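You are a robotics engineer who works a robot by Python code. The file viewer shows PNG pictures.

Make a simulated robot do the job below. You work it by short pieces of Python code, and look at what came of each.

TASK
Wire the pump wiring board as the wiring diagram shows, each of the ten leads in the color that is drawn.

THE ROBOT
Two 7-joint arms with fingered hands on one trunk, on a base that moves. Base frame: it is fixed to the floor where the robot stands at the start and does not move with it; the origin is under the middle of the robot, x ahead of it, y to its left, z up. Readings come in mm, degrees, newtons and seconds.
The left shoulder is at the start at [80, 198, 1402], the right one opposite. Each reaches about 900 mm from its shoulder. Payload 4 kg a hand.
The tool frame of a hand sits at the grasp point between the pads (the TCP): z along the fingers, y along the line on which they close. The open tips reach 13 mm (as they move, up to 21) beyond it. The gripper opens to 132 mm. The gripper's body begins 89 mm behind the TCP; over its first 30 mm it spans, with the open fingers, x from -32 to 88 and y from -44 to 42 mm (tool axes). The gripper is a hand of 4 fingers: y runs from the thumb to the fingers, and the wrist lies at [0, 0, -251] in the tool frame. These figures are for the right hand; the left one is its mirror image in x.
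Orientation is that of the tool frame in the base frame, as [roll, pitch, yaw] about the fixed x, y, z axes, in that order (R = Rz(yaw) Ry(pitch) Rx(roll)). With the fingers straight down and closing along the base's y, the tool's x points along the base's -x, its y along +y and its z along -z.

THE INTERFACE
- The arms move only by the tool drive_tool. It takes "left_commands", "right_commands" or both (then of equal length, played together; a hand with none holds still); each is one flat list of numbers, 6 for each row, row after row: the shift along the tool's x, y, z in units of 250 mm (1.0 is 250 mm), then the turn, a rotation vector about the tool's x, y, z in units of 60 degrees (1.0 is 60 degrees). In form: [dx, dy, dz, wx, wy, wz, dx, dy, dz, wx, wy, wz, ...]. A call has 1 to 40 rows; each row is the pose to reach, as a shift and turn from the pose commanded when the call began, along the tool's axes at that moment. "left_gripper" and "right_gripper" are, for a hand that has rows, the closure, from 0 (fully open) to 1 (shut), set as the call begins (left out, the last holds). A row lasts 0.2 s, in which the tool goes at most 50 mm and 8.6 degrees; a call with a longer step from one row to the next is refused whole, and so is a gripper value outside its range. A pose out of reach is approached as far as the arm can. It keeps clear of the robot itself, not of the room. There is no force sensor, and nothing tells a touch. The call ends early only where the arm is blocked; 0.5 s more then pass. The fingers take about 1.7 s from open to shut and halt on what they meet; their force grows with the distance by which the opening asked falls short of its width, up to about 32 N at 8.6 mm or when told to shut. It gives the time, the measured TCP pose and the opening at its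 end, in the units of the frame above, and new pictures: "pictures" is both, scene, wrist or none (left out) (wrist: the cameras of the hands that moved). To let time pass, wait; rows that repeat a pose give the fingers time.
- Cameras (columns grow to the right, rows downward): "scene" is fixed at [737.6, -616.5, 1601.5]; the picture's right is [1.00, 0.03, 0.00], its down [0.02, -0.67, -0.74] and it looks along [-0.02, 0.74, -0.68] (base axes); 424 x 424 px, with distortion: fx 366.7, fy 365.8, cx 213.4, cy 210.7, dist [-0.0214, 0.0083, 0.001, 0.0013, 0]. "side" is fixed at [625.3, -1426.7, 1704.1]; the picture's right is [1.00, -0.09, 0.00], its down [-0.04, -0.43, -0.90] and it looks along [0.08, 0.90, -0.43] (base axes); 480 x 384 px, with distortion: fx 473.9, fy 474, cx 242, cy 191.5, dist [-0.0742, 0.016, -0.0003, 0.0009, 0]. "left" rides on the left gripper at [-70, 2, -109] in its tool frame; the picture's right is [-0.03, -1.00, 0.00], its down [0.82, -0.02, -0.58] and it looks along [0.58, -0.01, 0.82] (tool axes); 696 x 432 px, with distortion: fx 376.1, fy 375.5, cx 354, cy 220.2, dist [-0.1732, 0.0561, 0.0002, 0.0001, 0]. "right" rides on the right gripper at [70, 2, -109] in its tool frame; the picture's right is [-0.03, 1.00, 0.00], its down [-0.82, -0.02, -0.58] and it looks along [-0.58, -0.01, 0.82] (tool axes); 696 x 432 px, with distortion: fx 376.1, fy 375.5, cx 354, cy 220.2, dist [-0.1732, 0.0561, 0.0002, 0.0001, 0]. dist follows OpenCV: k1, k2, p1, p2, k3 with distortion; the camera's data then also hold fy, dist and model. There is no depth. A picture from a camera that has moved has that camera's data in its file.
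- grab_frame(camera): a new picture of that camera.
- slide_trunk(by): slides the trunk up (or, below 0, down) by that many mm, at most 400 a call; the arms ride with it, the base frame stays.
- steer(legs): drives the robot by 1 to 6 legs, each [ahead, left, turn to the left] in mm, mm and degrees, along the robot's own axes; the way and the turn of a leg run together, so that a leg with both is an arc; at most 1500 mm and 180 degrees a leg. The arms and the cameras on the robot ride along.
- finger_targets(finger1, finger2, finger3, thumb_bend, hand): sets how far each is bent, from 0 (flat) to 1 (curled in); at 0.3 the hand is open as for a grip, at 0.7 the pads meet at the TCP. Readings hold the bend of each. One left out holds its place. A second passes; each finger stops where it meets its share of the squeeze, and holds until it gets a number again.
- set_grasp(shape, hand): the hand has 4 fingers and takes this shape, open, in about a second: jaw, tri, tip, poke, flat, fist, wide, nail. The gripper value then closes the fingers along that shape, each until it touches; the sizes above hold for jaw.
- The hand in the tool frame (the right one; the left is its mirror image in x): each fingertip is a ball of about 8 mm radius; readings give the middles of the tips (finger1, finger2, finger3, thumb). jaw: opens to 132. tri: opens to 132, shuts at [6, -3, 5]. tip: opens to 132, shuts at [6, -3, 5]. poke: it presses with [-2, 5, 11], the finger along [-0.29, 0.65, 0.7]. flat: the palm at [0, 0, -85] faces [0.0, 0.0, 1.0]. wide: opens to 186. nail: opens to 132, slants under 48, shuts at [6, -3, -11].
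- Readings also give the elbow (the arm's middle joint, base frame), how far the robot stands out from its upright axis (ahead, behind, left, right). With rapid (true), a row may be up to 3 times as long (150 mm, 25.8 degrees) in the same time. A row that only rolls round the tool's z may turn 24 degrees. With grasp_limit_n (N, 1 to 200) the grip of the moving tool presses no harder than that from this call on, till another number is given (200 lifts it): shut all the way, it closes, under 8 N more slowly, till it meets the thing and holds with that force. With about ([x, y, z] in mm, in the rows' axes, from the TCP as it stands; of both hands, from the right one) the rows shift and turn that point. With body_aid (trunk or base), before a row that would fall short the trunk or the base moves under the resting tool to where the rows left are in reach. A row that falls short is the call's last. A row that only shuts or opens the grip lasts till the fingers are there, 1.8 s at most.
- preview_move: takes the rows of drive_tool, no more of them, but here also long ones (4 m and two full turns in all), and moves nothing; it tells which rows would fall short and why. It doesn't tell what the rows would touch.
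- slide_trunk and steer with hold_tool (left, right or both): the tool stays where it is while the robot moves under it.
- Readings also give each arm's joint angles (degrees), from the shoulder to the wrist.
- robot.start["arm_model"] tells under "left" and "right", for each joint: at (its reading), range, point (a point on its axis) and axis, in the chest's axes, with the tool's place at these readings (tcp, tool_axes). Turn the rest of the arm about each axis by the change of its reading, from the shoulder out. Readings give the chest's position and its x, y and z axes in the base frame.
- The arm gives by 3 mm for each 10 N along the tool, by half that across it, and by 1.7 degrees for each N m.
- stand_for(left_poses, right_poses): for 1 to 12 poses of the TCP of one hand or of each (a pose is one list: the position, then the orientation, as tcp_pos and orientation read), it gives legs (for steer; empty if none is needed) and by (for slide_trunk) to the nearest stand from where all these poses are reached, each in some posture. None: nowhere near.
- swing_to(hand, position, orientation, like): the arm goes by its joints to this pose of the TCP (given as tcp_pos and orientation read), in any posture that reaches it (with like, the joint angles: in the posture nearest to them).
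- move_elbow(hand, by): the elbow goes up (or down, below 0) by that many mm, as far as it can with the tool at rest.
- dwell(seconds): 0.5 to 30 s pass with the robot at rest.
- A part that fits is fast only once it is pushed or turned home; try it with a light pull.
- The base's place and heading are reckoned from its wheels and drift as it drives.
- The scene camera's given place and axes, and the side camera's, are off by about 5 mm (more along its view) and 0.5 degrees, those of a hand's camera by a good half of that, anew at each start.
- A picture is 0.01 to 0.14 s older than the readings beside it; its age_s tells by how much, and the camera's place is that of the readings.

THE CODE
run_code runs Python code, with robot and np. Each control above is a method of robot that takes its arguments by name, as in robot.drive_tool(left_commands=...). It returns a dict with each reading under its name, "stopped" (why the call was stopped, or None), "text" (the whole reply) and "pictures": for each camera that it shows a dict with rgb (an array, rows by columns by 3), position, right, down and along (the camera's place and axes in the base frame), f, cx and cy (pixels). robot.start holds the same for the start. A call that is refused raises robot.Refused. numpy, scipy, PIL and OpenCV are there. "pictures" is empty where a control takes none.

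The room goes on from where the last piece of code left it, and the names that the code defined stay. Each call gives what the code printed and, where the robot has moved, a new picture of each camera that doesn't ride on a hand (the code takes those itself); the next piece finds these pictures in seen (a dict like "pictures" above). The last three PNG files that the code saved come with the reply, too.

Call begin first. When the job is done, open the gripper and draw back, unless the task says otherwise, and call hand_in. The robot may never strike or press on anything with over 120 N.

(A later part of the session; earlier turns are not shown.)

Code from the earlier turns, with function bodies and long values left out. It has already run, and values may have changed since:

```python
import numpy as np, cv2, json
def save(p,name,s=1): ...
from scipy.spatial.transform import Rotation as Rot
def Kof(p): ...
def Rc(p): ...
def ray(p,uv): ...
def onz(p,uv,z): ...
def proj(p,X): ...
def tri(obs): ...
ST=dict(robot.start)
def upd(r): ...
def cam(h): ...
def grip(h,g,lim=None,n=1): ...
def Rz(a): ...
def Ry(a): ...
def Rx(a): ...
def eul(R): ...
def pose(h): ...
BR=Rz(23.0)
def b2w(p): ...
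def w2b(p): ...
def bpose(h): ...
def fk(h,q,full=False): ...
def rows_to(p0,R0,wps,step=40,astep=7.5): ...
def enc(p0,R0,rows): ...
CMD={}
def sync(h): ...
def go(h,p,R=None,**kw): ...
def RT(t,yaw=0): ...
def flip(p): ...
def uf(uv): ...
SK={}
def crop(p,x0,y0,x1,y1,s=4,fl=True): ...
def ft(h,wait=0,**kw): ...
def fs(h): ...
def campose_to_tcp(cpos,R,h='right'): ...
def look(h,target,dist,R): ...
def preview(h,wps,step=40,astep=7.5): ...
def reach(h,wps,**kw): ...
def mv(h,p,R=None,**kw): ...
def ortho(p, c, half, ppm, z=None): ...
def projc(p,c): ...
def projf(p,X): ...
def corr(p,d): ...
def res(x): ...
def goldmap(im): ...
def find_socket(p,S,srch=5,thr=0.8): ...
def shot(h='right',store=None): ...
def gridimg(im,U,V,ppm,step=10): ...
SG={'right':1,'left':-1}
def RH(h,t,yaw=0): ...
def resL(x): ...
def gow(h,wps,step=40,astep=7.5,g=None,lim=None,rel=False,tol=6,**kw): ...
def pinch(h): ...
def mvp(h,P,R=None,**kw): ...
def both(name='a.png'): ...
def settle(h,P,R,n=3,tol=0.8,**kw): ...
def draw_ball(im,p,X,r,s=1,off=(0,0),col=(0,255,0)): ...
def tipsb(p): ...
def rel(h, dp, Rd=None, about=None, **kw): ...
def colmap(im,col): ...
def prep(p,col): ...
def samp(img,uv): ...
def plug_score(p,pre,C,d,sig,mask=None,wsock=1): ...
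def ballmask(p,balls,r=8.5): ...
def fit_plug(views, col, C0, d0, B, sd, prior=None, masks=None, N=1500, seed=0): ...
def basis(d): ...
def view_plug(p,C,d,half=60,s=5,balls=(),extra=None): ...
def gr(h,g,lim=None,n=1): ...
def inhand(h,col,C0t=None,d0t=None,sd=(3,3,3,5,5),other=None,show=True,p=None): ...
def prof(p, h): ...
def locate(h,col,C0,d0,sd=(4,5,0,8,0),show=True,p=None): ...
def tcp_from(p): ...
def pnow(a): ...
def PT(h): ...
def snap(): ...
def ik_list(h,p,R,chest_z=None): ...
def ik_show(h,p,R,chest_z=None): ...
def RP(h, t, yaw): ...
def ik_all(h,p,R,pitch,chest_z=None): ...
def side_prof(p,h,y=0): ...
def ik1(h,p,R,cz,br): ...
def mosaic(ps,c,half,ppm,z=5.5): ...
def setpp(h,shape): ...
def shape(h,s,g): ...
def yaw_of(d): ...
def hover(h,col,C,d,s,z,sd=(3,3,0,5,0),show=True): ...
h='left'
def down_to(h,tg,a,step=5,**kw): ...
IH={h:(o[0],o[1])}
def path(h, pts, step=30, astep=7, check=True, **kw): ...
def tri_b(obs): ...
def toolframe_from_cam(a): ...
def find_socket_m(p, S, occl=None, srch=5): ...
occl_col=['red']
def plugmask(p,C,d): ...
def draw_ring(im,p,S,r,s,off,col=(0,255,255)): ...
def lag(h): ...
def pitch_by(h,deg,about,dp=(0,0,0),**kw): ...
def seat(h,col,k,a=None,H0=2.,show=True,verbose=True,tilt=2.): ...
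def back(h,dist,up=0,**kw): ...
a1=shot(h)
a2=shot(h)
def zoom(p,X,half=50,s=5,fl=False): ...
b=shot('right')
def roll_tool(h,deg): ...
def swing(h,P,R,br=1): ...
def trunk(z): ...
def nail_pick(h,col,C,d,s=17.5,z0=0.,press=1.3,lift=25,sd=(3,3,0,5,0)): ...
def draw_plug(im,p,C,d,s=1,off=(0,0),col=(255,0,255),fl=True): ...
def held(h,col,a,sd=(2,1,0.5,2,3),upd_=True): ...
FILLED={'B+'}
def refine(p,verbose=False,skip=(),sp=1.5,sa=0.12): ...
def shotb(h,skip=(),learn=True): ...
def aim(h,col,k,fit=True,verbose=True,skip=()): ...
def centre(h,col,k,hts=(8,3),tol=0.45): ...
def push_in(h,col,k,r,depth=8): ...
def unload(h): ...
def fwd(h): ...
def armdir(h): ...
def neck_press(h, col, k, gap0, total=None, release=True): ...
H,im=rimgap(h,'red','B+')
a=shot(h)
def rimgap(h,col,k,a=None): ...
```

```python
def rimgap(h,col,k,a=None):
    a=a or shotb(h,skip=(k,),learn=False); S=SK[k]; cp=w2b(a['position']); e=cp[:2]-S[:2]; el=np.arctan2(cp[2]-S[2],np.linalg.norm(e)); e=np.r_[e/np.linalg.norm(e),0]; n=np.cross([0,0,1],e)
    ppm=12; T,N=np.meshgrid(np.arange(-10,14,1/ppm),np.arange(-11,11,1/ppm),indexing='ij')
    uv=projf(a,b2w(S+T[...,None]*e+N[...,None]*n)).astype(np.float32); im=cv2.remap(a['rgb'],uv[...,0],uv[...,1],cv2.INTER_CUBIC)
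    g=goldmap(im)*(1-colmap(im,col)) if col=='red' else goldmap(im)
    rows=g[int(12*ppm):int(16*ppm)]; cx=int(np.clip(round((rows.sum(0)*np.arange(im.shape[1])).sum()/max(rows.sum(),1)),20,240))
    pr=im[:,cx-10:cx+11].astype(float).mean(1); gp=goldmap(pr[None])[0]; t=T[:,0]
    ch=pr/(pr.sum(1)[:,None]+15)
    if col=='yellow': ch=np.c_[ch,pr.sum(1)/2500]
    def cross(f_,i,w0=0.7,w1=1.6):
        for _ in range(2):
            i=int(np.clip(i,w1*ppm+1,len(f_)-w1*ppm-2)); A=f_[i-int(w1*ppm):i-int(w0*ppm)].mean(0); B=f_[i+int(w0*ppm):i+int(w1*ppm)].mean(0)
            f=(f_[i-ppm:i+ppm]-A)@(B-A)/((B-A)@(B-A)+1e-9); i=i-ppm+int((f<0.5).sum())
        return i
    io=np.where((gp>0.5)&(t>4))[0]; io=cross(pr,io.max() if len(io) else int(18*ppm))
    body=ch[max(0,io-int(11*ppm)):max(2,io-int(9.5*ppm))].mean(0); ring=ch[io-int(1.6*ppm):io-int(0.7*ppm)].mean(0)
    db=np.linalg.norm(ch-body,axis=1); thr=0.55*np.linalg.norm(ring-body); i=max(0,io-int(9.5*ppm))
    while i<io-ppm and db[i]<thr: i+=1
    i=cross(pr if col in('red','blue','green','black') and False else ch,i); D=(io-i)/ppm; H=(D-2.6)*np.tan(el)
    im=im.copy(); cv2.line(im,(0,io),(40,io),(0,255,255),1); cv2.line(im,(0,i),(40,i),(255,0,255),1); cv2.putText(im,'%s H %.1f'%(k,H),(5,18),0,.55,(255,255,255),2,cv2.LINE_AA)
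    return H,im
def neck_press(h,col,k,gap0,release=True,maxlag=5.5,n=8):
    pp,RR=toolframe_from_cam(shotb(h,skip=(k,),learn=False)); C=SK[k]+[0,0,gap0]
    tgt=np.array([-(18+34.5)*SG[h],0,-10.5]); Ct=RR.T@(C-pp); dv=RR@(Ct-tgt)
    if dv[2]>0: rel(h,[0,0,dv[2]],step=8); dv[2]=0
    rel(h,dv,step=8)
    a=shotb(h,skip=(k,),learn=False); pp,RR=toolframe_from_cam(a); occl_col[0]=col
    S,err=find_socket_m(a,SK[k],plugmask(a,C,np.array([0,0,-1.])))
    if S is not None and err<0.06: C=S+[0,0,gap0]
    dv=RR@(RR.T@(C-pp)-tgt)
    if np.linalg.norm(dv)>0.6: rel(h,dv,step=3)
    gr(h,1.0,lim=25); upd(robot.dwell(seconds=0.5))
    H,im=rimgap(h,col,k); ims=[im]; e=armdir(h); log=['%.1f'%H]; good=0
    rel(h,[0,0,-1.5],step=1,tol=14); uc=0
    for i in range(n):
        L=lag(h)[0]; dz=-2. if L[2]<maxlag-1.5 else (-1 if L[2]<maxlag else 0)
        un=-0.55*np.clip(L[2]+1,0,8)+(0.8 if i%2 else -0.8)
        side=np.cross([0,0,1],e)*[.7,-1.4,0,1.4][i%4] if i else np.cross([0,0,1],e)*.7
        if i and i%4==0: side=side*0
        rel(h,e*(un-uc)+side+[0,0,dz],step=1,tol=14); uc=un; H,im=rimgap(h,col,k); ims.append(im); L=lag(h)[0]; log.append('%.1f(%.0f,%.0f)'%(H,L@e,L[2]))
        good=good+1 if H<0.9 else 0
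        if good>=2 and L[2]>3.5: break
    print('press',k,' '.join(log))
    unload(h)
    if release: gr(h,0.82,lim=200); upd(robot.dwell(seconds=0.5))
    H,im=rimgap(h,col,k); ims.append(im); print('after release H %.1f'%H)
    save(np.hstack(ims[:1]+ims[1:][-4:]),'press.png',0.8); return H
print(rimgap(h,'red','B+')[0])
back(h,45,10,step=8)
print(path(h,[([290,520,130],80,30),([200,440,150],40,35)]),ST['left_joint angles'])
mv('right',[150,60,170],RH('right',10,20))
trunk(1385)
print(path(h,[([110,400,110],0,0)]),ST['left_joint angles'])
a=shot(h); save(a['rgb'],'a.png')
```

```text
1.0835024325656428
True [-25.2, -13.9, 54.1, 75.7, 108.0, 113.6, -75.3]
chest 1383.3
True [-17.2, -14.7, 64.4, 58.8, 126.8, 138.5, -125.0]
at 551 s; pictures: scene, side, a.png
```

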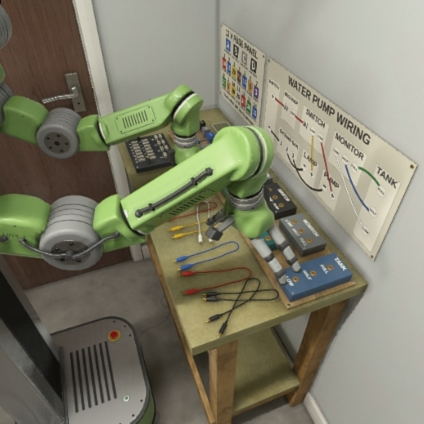

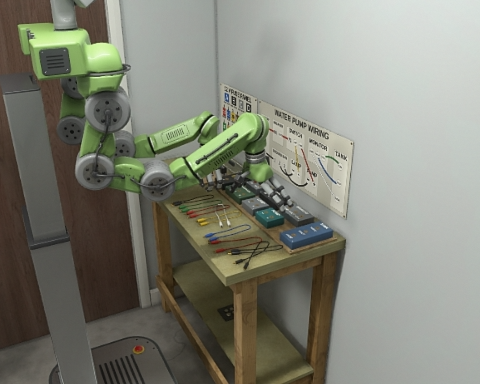

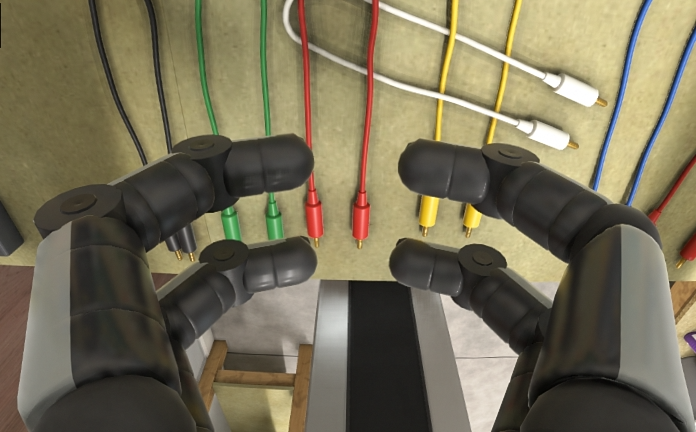

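```python
def spread(h,col,C,d,s=13,l=0.5,r=0.5):
    # l, r: bends for the finger on the left (+v) and right side
    shape(h,'jaw',0.885); upd(robot.dwell(seconds=0.5))
    C=np.array(C,float);d=np.array(d,float);d/=np.linalg.norm(d); tg=C-s*d; tg[2]=50
    mvp(h,tg,RP(h,0,yaw_of(d)))
    C,d,a=hover(h,col,C,d,s,28,show=False)
    tg=C-s*d; tg[2]=11; down_to(h,tg,a)
    f2,f3=(l,r) if bpose(h)[1][:,1]@np.cross([0,0,1],-d)>0 else (r,l)
    ft(h,0,finger2=(f2+0.66)/2,finger3=(f3+0.66)/2); ft(h,0,finger2=f2,finger3=f3); fs(h)
    ft(h,0,finger2=0.63,finger3=0.63)
    rel(h,[0,0,45],step=15)
    a=shot(h); save(a['rgb'],'spread.png')
    shape(h,'nail',0.85)
    return C,d
C,d=spread(h,'red',[43,394.3,5.5],[-1,0,0])
nail_pick(h,'red',C,d)
```

```text
plug [ 40.39 394.64   5.5 ] [-1. -0.  0.] score 53.1
[0.65, 0.5, 0.5, 0.65] [[-18.9, 16.2, 4.7], [17.7, 40.6, 5.3], [19.2, -41.2, 5.1], [-17.9, -15.6, 4.4]] 16.7
plug [ 40.43 394.63   5.5 ] [-1.  0.  0.] score 51.1
down [ 59.07 394.64   8.46] target [ 57.93 394.61   8.5 ]
[0.75, 0.74, 0.74, 0.84] [[-18.0, 6.2, -10.4], [18.0, 10.1, -12.0], [18.1, -10.4, -12.0], [-17.2, -7.1, -10.3]] 0.0
held [39.24  0.06 -4.9 ] [ 1.    0.01 -0.  ] score 44
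at 571 s; pictures: scene, side, spread.png, loc.png, ih.png
```

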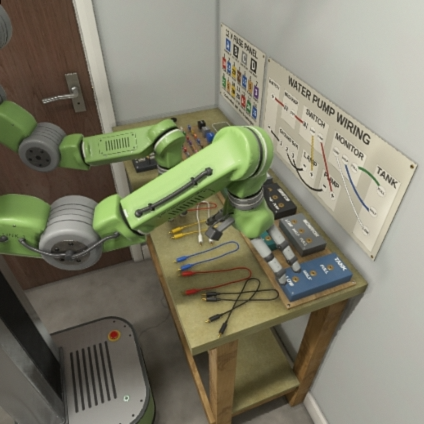

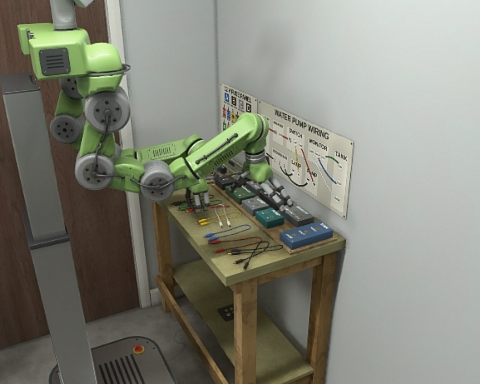

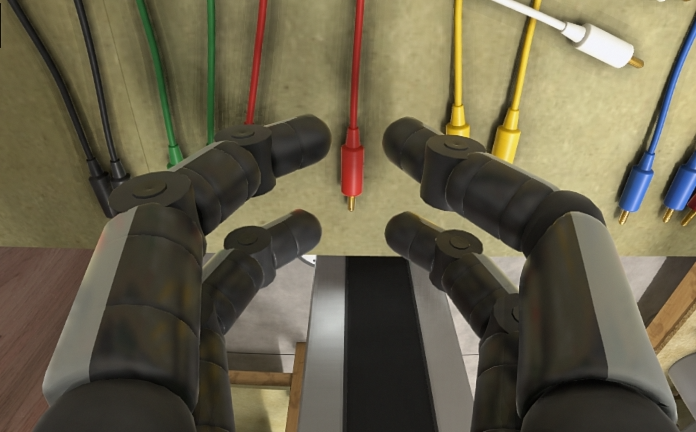

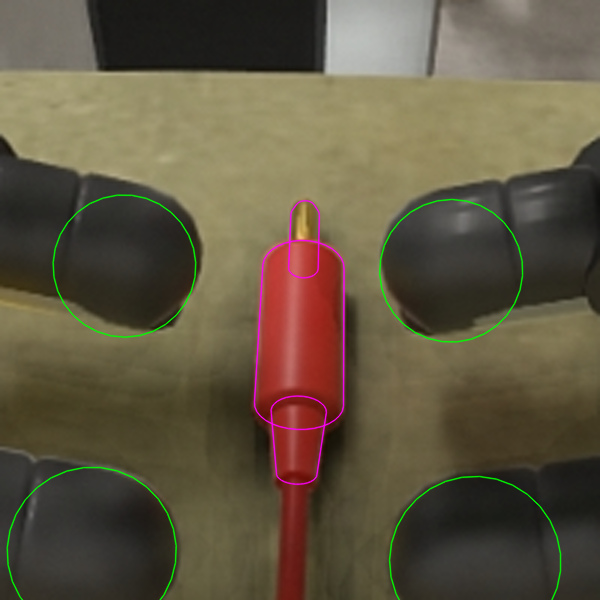

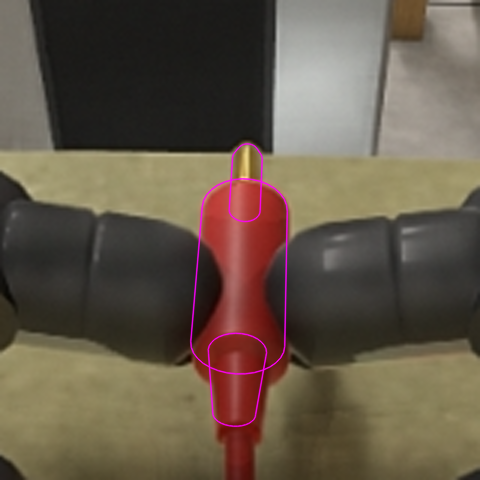

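```python
ft(h,0.3,finger1=0.52,thumb_bend=0.52)
print(path(h,[([110,400,90],10,5),([165,410,160],45,20)],step=20),ST['left_joint angles'])
a1=shot(h)
print(path(h,[([175,410,230],65,25)],step=15),ST['left_joint angles'])
a2=shot(h)
mv('right',[170,150,160],RH('right',25,70)); b=shot('right')
save(np.vstack([np.hstack([a1['rgb'],a2['rgb']]),np.hstack([flip(b),crop(b,200,100,432,244,3)])]),'a.png')
```

```text
Traceback (most recent call last):
  File "code83", line 2, in <module>
    ft(h,0.3,finger1=0.52,thumb_bend=0.52)
    ~~^^^^^^^^^^^^^^^^^^^^^^^^^^^^^^^^^^^^
  File "code12", line 4, in ft
    if wait: r=upd(robot.dwell(seconds=wait))
                   ~~~~~~~~~~~^^^^^^^^^^^^^^
Refused: 0.3 is not a number from 0.5 to 30
at 572 s; pictures: scene, side
```

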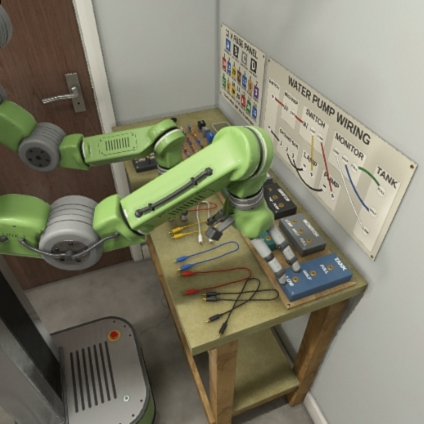

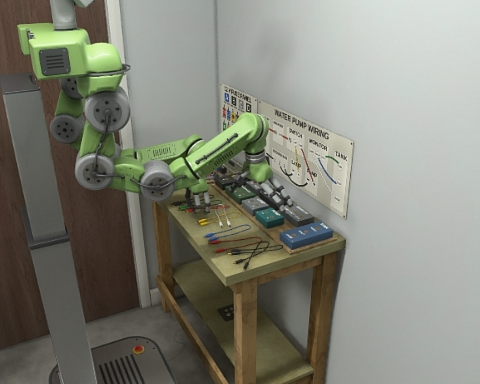

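```python
fs(h)
print(path(h,[([110,400,90],10,5),([165,410,160],45,20)],step=20),ST['left_joint angles'])
a1=shot(h)
print(path(h,[([175,410,230],65,25)],step=15),ST['left_joint angles'])
a2=shot(h)
mv('right',[170,150,160],RH('right',25,70)); b=shot('right')
save(np.vstack([np.hstack([a1['rgb'],a2['rgb']]),np.hstack([flip(b),crop(b,200,100,432,244,3)])]),'a.png')
```

```text
[0.57, 0.74, 0.74, 0.42] [[-17.9, 29.9, 0.3], [18.0, 10.1, -12.0], [18.4, -10.0, -10.9], [-17.2, -26.9, -0.9]] 42.1
True [-30.5, -24.7, 50.5, 89.5, 115.3, 101.0, -76.2]
True [-38.6, -24.5, 49.5, 91.9, 94.9, 96.9, -65.0]
at 579 s; pictures: scene, side, a.png
```

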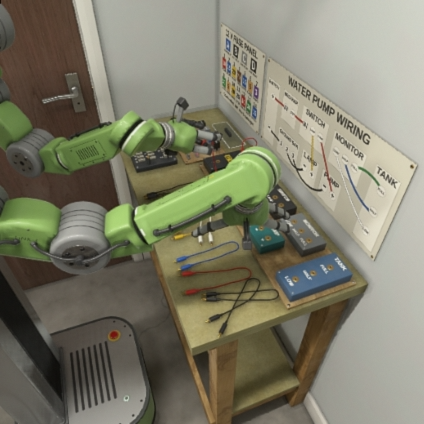

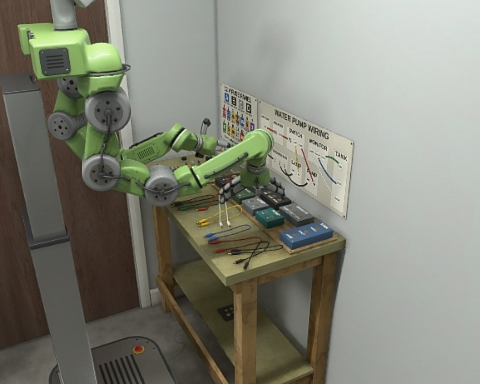

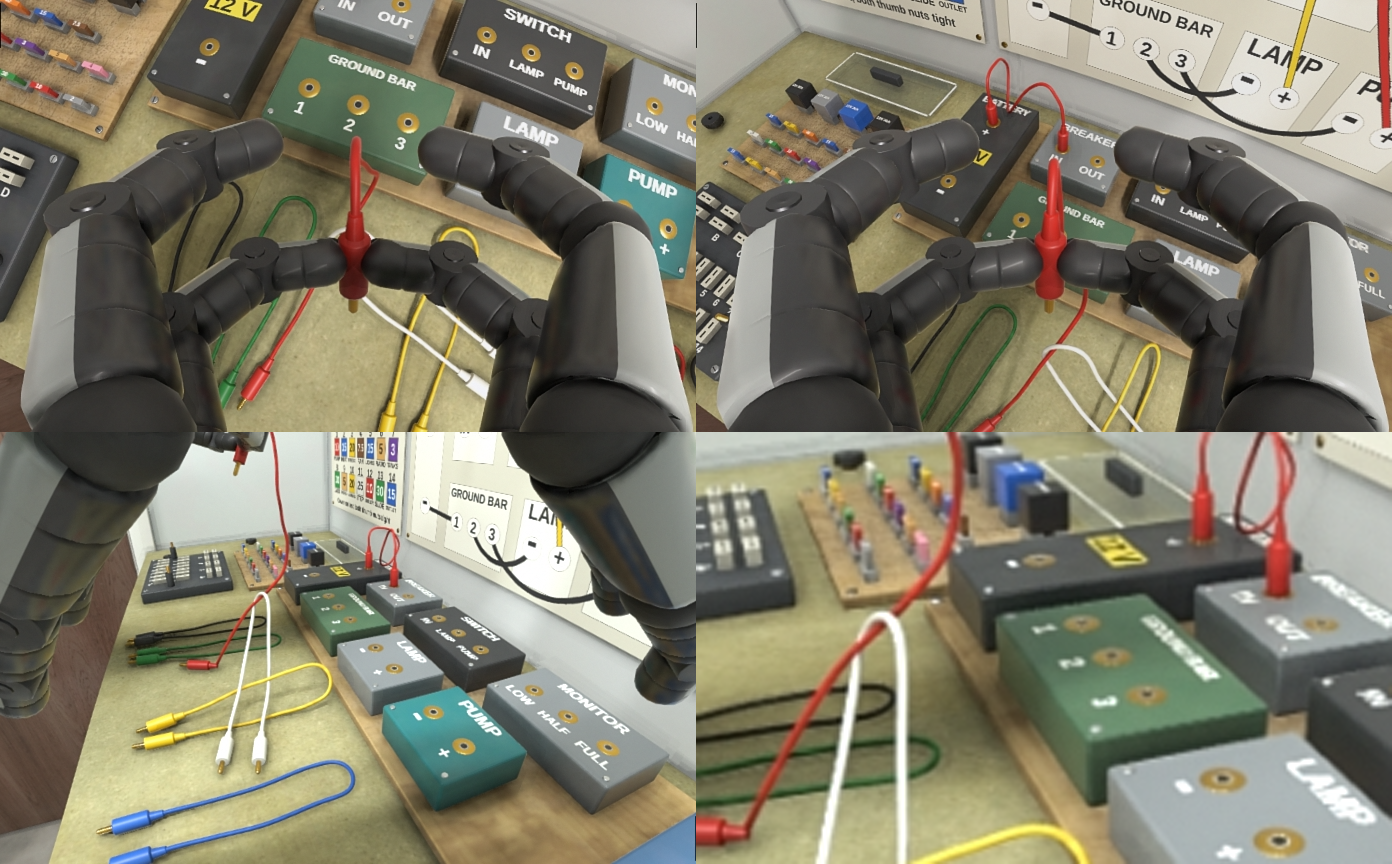

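```python
print(path(h,[([150,385,255],65,20),([135,375,330],68,20)],step=12),ST['left_joint angles'])
upd(robot.dwell(seconds=1.5))
a=shot(h); b=shot('right')
save(np.hstack([flip(b),crop(b,130,100,362,316,2)]),'a.png')
```

```text
True [-48.1, -28.4, 61.2, 98.0, 85.5, 108.4, -80.0]
at 583 s; pictures: scene, side, a.png
```

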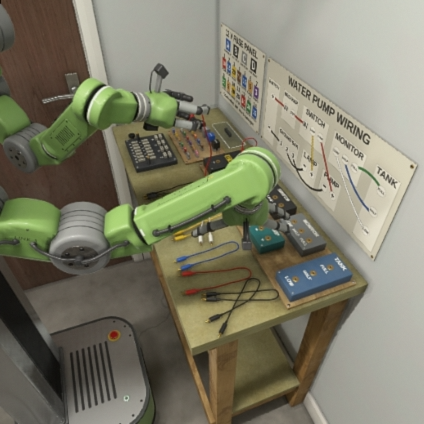

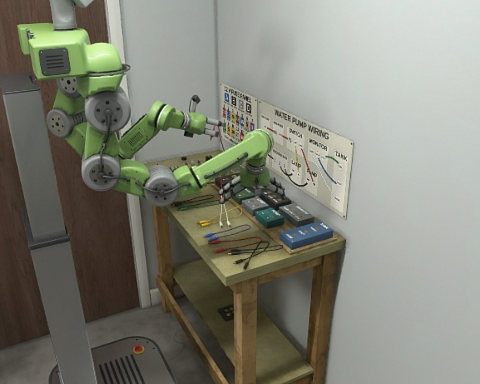

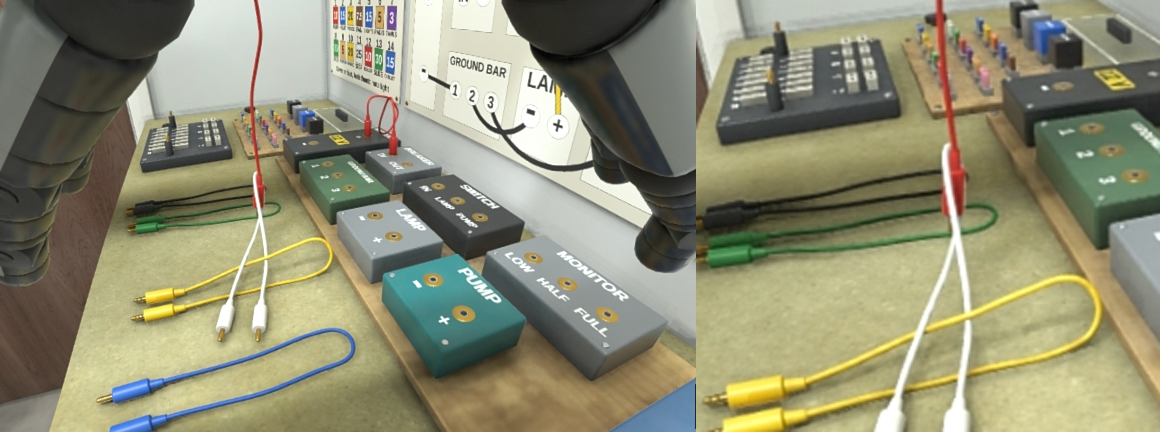

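```python
print(path(h,[([150,375,360],70,20),([200,385,365],72,20)],step=10),ST['left_joint angles'])
upd(robot.dwell(seconds=1.5))
a=shot(h); b=shot('right')
save(np.hstack([flip(b),crop(b,130,100,362,316,2)]),'a.png')
```

```text
True [-40.0, -18.1, 60.9, 90.8, 92.2, 99.8, -81.1]
at 587 s; pictures: scene, side, a.png
```

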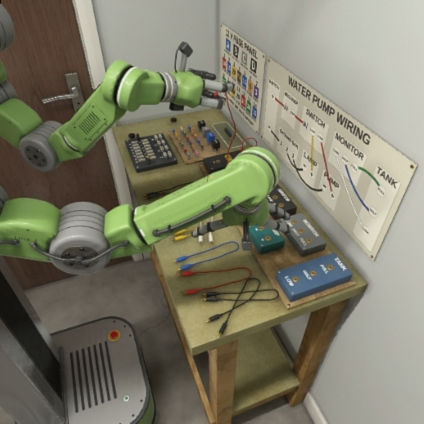

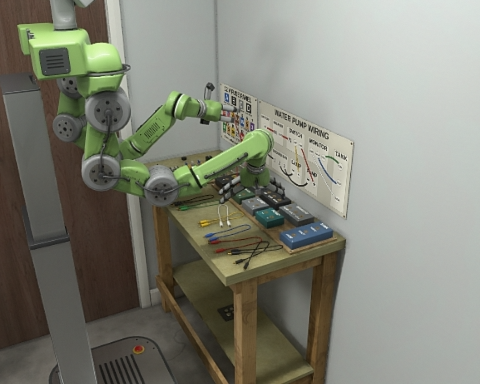

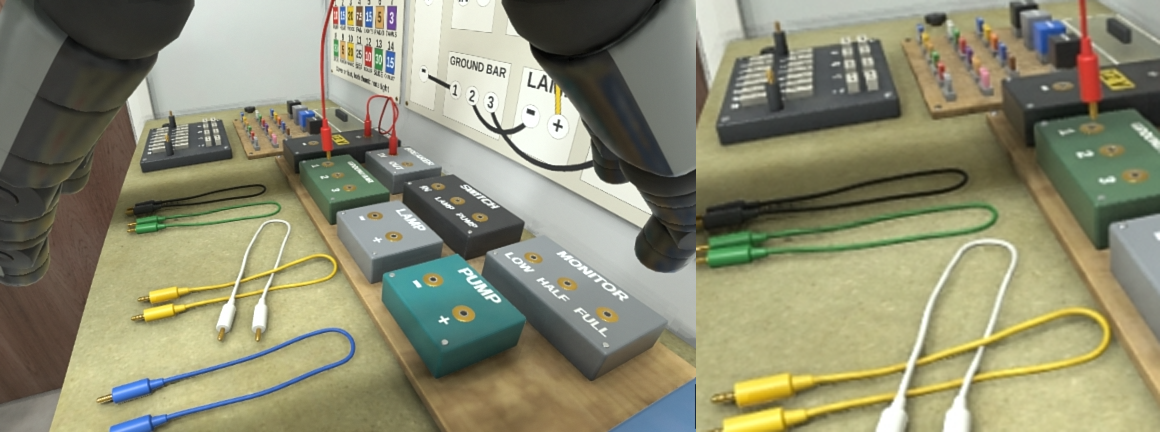

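```python
def land(h,xy,dirn,zs,yaw,t=80):
    f=Rz(yaw)[:,0]; P0=np.r_[xy,zs+277]-34*f; dirn=np.r_[dirn,0]/np.linalg.norm(dirn)
    ok=path(h,[(P0+[0,0,22],t,yaw)],step=20)
    if not ok: return False
    upd(robot.dwell(seconds=2)); a=shot(h)
    ok=path(h,[(P0,t,yaw),(P0+18*dirn+[0,0,-16],t,yaw),(P0+50*dirn+[0,0,-58],t,yaw)],step=8)
    b=shot(h); save(np.hstack([a['rgb'],b['rgb']]),'land.png'); return ok
trunk(1365)
print(land(h,[268,470],[0.45,-0.9],40,15))
```

```text
chest 1367.6
True
at 597 s; pictures: scene, side, land.png
```

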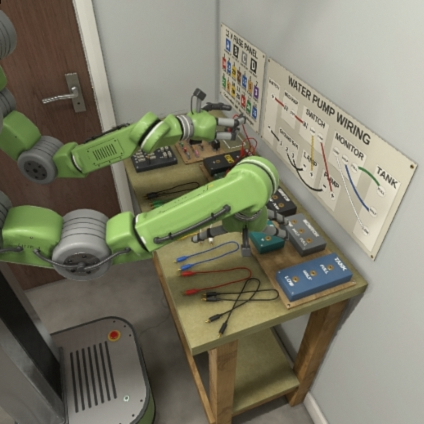

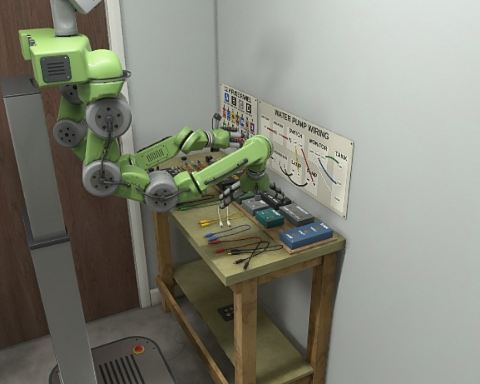

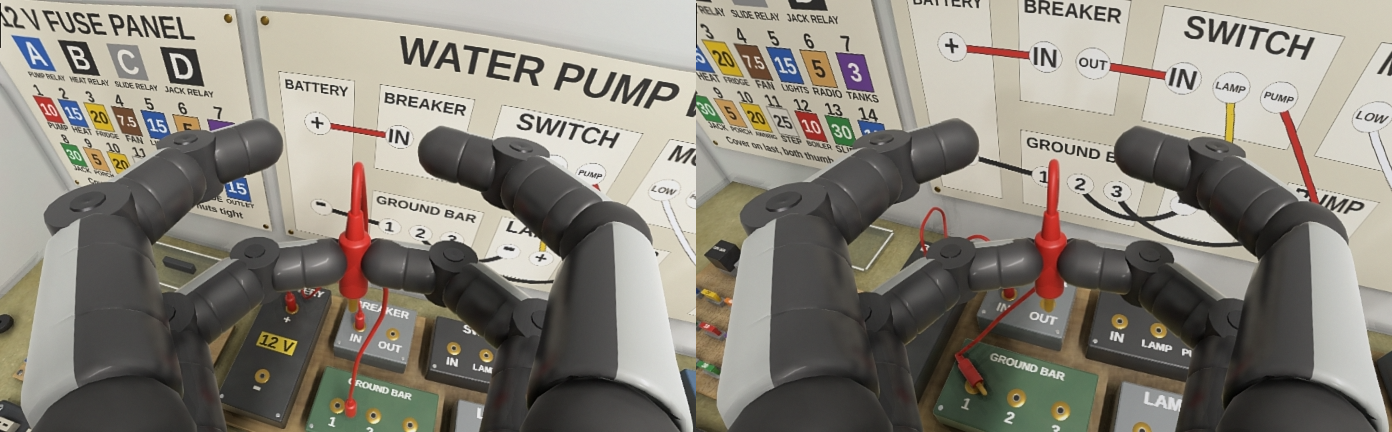

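```python
print(pinch(h))
print(path(h,[([245,370,235],80,15),([245,335,205],82,15)],step=10))
a=shot(h); b=shot('right'); save(np.hstack([a['rgb'],crop(b,230,80,462,296,2)]),'a.png')
```

```text
[258.04 417.46 259.33]
True
at 600 s; pictures: scene, side, a.png
```

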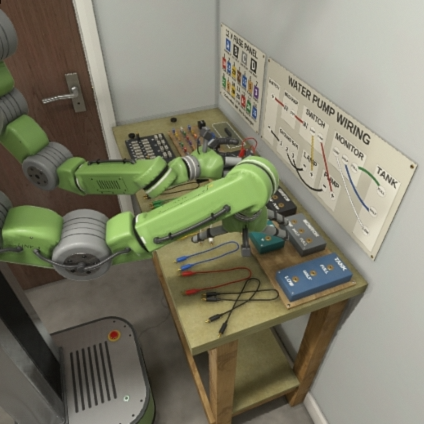

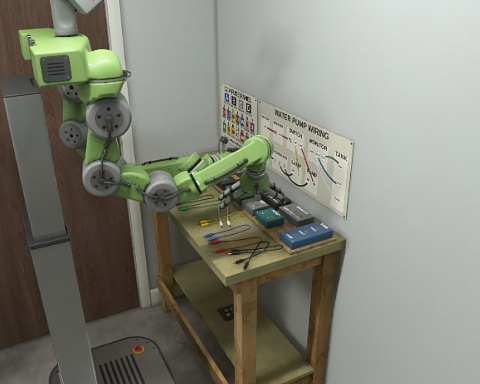

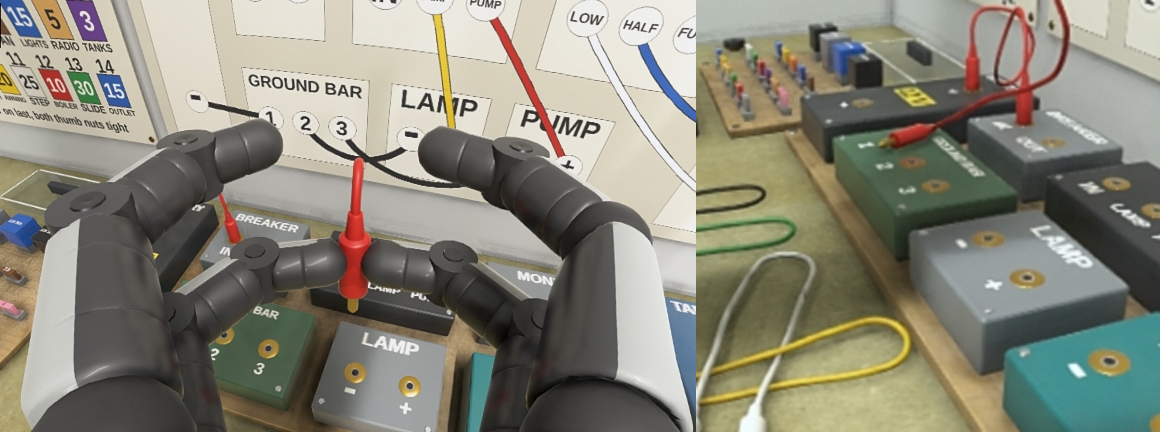

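```python
mv('right',[240,70,170],RH('right',25,70))
print(path(h,[([215,320,205],82,10),([215,275,195],82,10)],step=10))
print(path(h,[([250,345,170],84,12)],step=15))
a=shot(h); b=shot('right'); save(np.hstack([a['rgb'],crop(b,200,60,432,276,2)]),'a.png')
```

```text
True
True
at 606 s; pictures: scene, side, a.png
```

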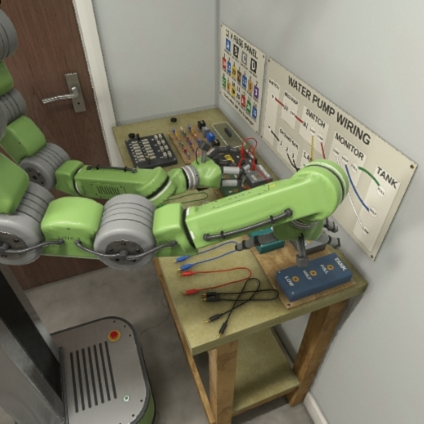

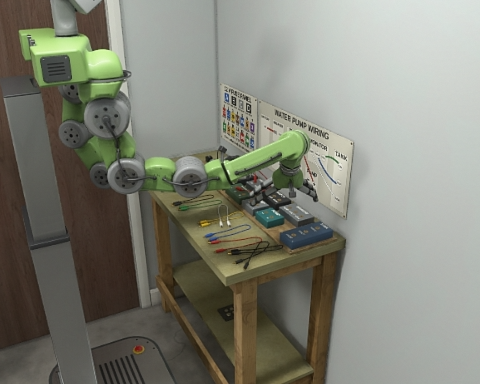

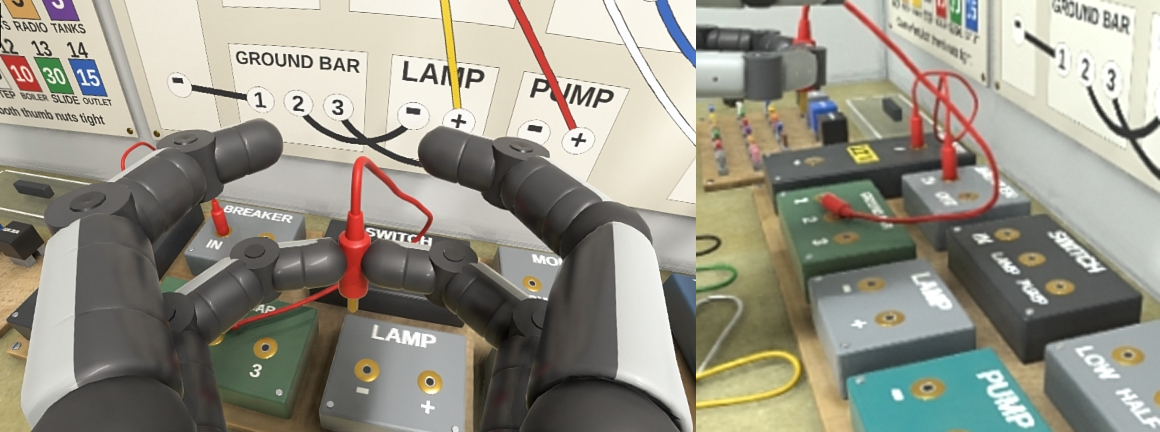

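```python
print(path(h,[([310,345,130],87,20),([355,350,92],89,22),([368,371,88],89,20)],step=12),ST['left_joint angles'])
IH[h]=(np.array([37.,0,-5.5]),np.array([1.,0,-0.03]))
r=aim(h,'red','SI'); b=shot('right')
save(np.hstack([r['a']['rgb'],crop(b,200,60,432,276,2),cv2.resize(r['im'],None,fx=432/520,fy=432/520)]),'a.png')
```

```text
True [-29.6, 26.0, 5.6, 40.1, 59.9, 61.3, 6.3]
Ct [36.18  0.21 -6.51] tilt [-5.71 -2.01] sc 49 | n 1 [ 1.37 -0.38  1.25] off [0.52 0.86] err 0.039 | tip-sock [-1.77 -2.01 17.84]
at 610 s; pictures: scene, side, a.png
```

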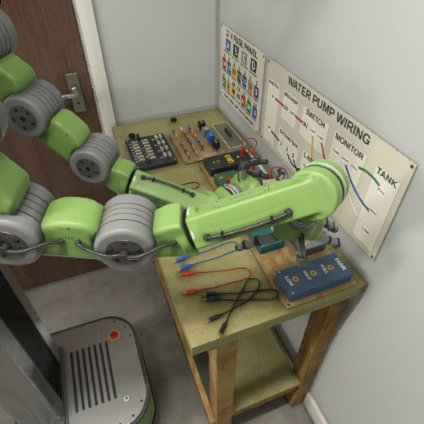

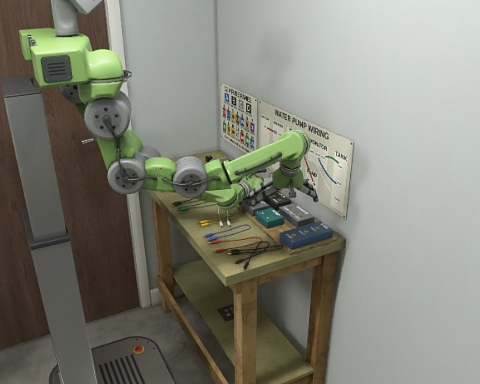

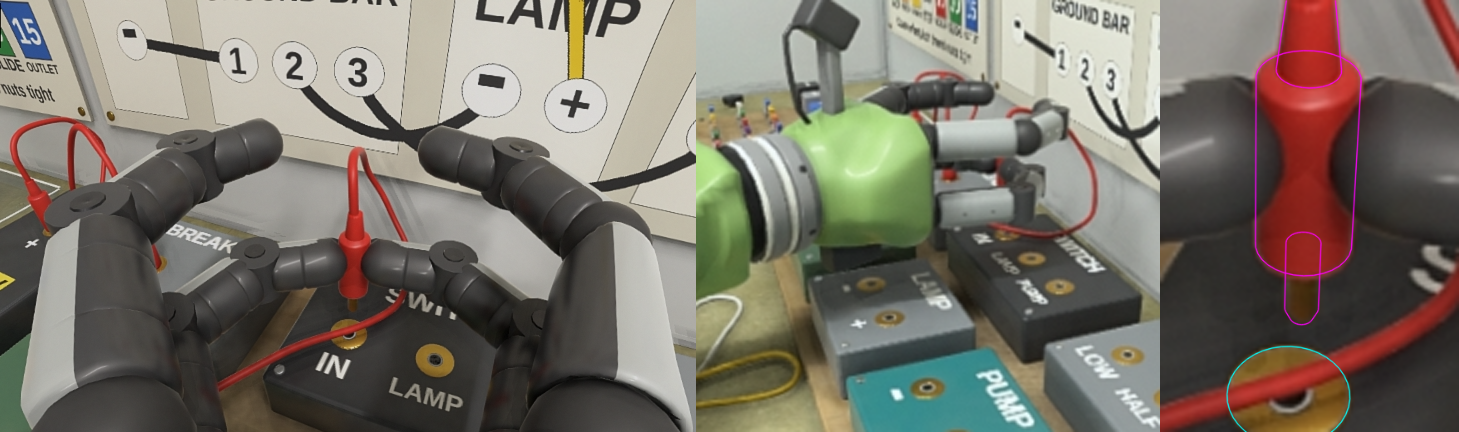

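```python
gr(h,1.0,lim=30); upd(robot.dwell(seconds=1))
r=aim(h,'red','SI')
f=fwd(h); n_=np.cross([0,0,1],f)
rel(h,SK['SI']+[0,0,17]-26*f-14*n_-r['tip'],step=8); a1=shot(h)
rel(h,[0,0,-14],step=5); a2=shot(h)
rel(h,26*f+14*n_,step=5)
r=aim(h,'red','SI')
save(np.hstack([crop(x_,240,180,470,400,2,False) for x_ in (a1,a2,r['a'])]),'a.png')
```

```text
Ct [34.64 -0.17 -5.83] tilt [-3.1  -3.26] sc 49 | n 1 [ 1.37 -0.38  1.25] off [0.85 0.53] err 0.038 | tip-sock [-0.87 -1.54 19.52]
Ct [35.89  0.24 -6.34] tilt [-5.26 -1.76] sc 48 | n 1 [ 1.37 -0.38  1.25] off [0.99 0.74] err 0.043 | tip-sock [-1.51  0.05  1.28]
at 615 s; pictures: scene, side, a.png
```

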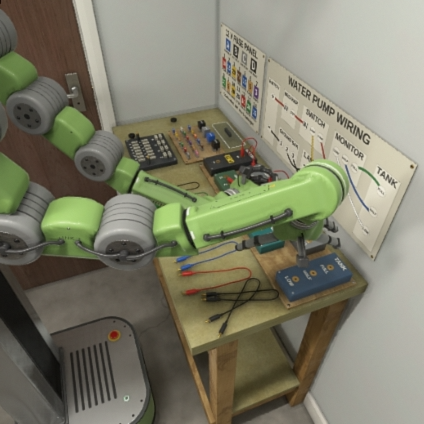

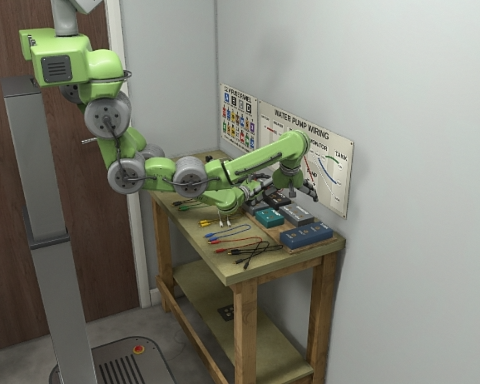

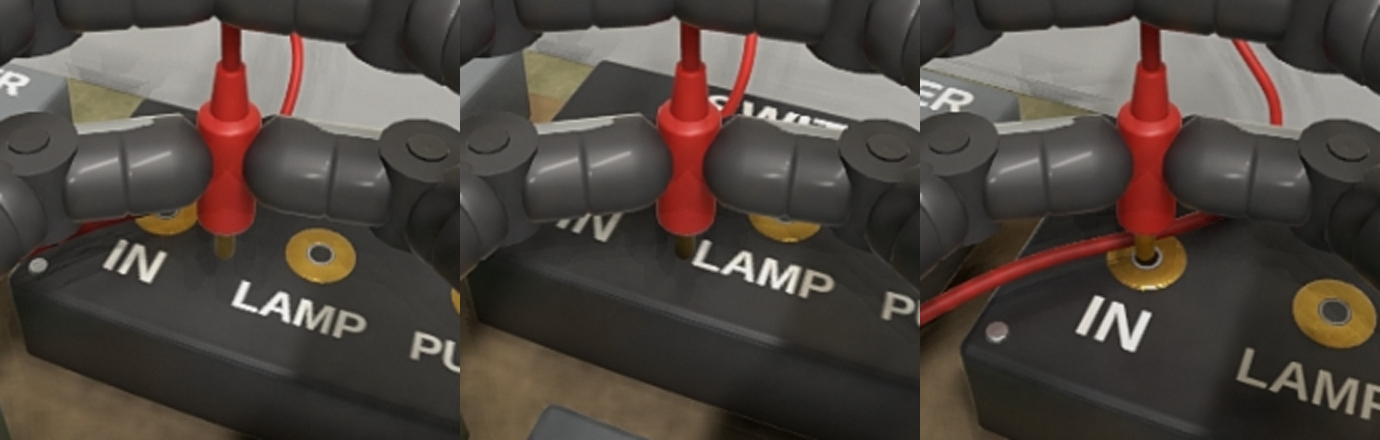

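```python
def upright(h,r,frac=1.0):
    rv=np.cross(r['d'],[0,0,-1.])*frac
    if np.degrees(np.linalg.norm(rv))>0.7: rel(h,[0,0,0],Rot.from_rotvec(rv).as_matrix(),about=IH[h][0]+12*IH[h][1])
def push_in(h,col,k,r,depth=8.5):
    e=r['tip']-r['S']; rel(h,[-e[0],-e[1],0],step=3); ed=armdir(h)
    rel(h,[0,0,-e[2]-2.5],step=1.5); r1=aim(h,col,k,fit=False,verbose=False,skip=(k,))
    rel(h,np.array([0,0,-(depth-2.5)])-ed*0.25*(depth-2.5),step=1.2,tol=10); L=lag(h)[0]; r2=aim(h,col,k,fit=False,verbose=False,skip=(k,))
    H,im=rimgap(h,col,k,r2['a'])
    print('lag',L,'tip-sock',r1['tip']-r1['S'],r2['tip']-r2['S'],'H %.1f'%H)
    save(np.hstack([r['im'],r1['raw'],r2['raw']]),'push.png'); return H
rel(h,[0,0,2.5],step=3); upright(h,r,0.8)
r=aim(h,'red','SI'); rel(h,r['S']+[0,0,3]-r['tip'],step=3); r=aim(h,'red','SI')
H=push_in(h,'red','SI',r)
```

```text
Ct [36.45  0.17 -6.34] tilt [-0.84 -0.24] sc 47 | n 1 [ 1.37 -0.38  1.25] off [1.3  0.08] err 0.058 | tip-sock [-1.77  0.22  4.22]
Ct [36.44  0.18 -6.46] tilt [-1.14 -0.24] sc 47 | n 1 [ 1.37 -0.38  1.25] off [0.39 0.49] err 0.070 | tip-sock [-0.45 -0.24  4.02]
lag [ 1.92 -1.13  6.5 ] tip-sock [ 0.06  0.62 -1.67] [-0.32  0.34 -2.22] H 7.5
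at 621 s; pictures: scene, side, push.png
```

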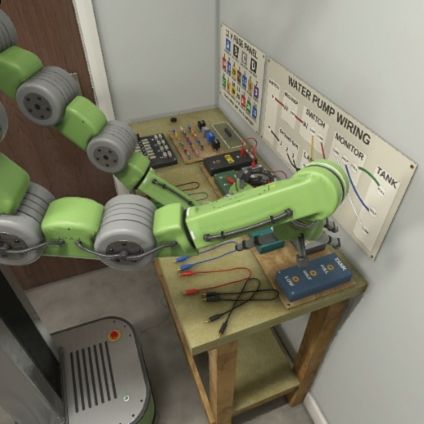

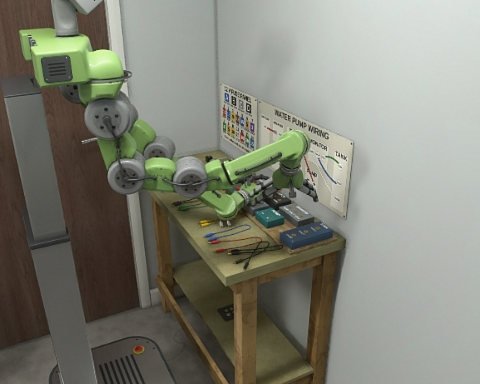

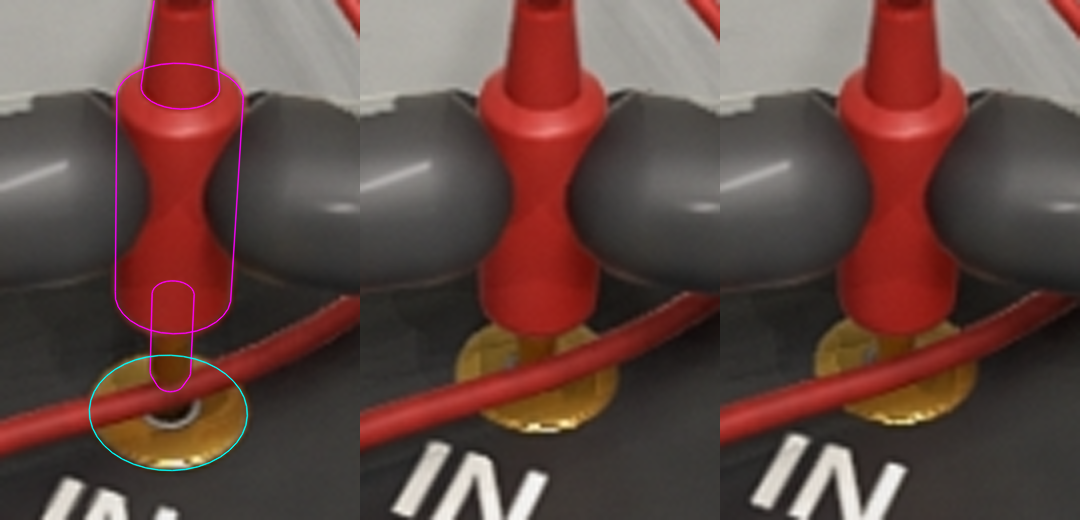

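```python
print(lag(h),ST['left_joint angles'])
p,R=bpose(h); print('wrist',p-251*R[:,2],'pitch',np.degrees(np.arccos(-R[2,2])))
b0=shot('right')
rel(h,[1,0,5],step=2,tol=12); print(lag(h))
mv('right',[150,70,90],RH('right',30,75)); b=shot('right'); save(flip(b),'a.png',2)
```

```text
(array([ 1.92, -1.13,  6.5 ]), array([-0.01, -0.49,  0.2 ])) [-29.6, 45.0, -10.6, 19.4, 40.6, 72.8, 25.2]
wrist [142.64 287.46  68.08] pitch 93.8884880276253
(array([ 0.94, -0.28,  5.55]), array([ 0.05, -0.15,  0.1 ]))
at 623 s; pictures: scene, side, a.png
```

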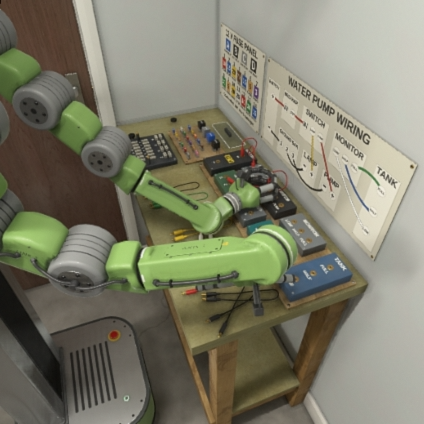

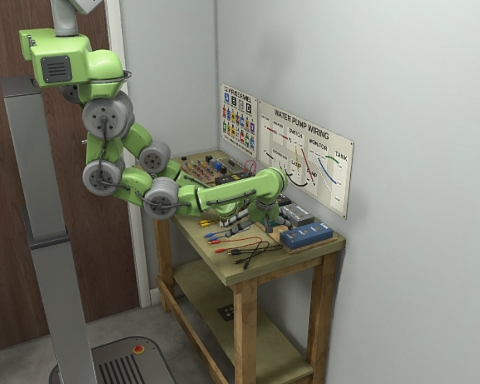

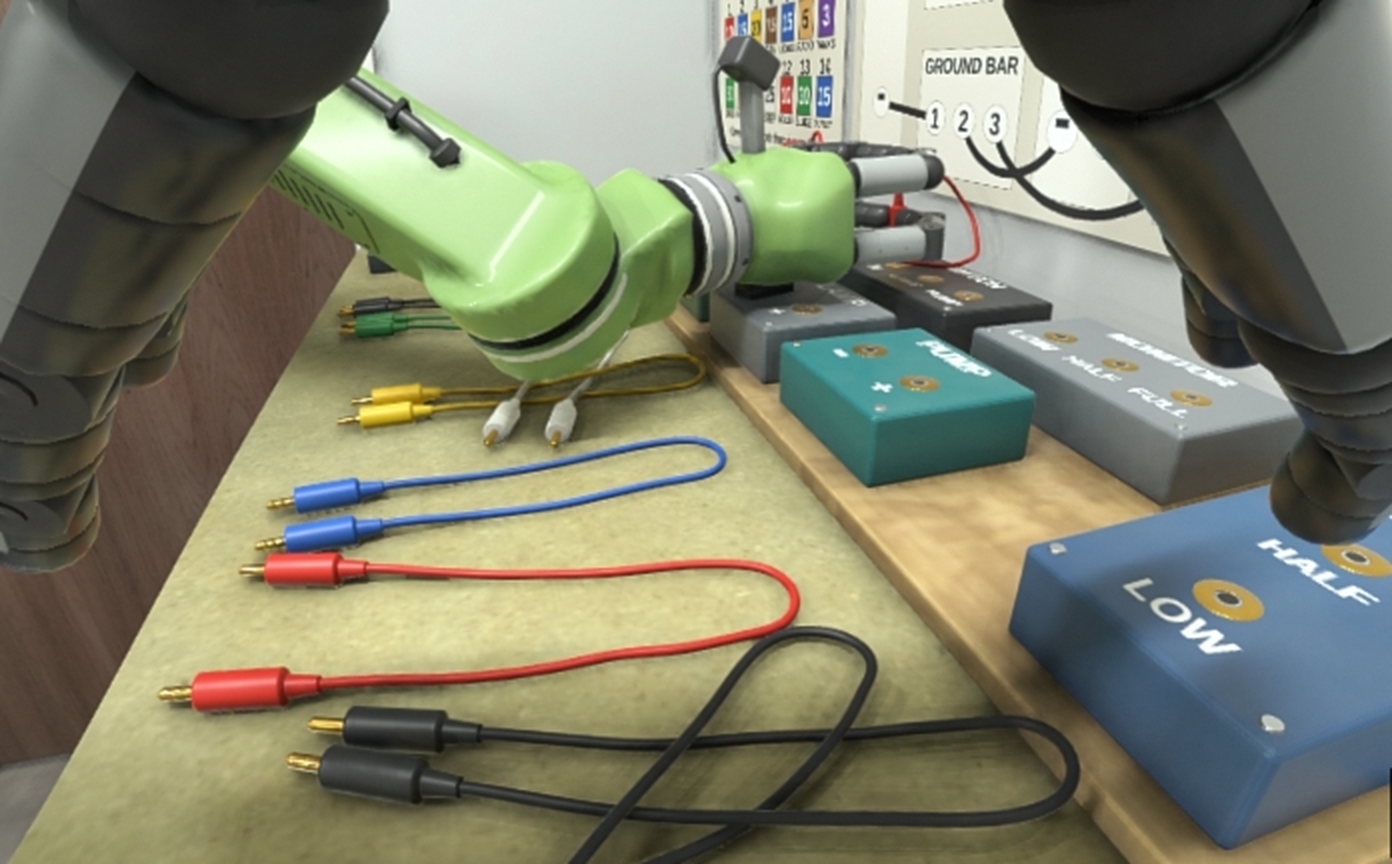

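```python
def shoulder(h): return w2b(np.array(ST['chest position'])+np.array(ST['chest axes']).T@[79,-198*SG[h],0])
def wdist(h,p=None,R=None):
    if p is None: p,R=bpose(h)
    return np.linalg.norm(p-251*R[:,2]-shoulder(h))
print(wdist(h))
sync(h); rel(h,[0,0,12],step=5)
mv('right',[150,60,190],RH('right',25,70))
r=upd(robot.slide_trunk(by=-60,hold_tool='left')); sync('left'); sync('right'); print(ST['chest position'],wdist(h),pinch(h),ST['left_joint angles'])
r=aim(h,'red','SI'); b=shot('right')
save(np.hstack([r['a']['rgb'],flip(b)]),'a.png')
```

```text
647.1640950130844
[235.3, -69.5, 1309.3] 599.7466699065861 [367.13 371.83  81.15] [-29.5, 23.2, 3.0, 54.7, 61.7, 60.6, -1.6]
Ct [36.47 -0.11 -6.47] tilt [-1.02 -0.68] sc 47 | n 1 [ 1.37 -0.38  1.25] off [-0.18  0.01] err 0.057 | tip-sock [-1.24  0.42 12.86]
at 628 s; pictures: scene, side, a.png
```

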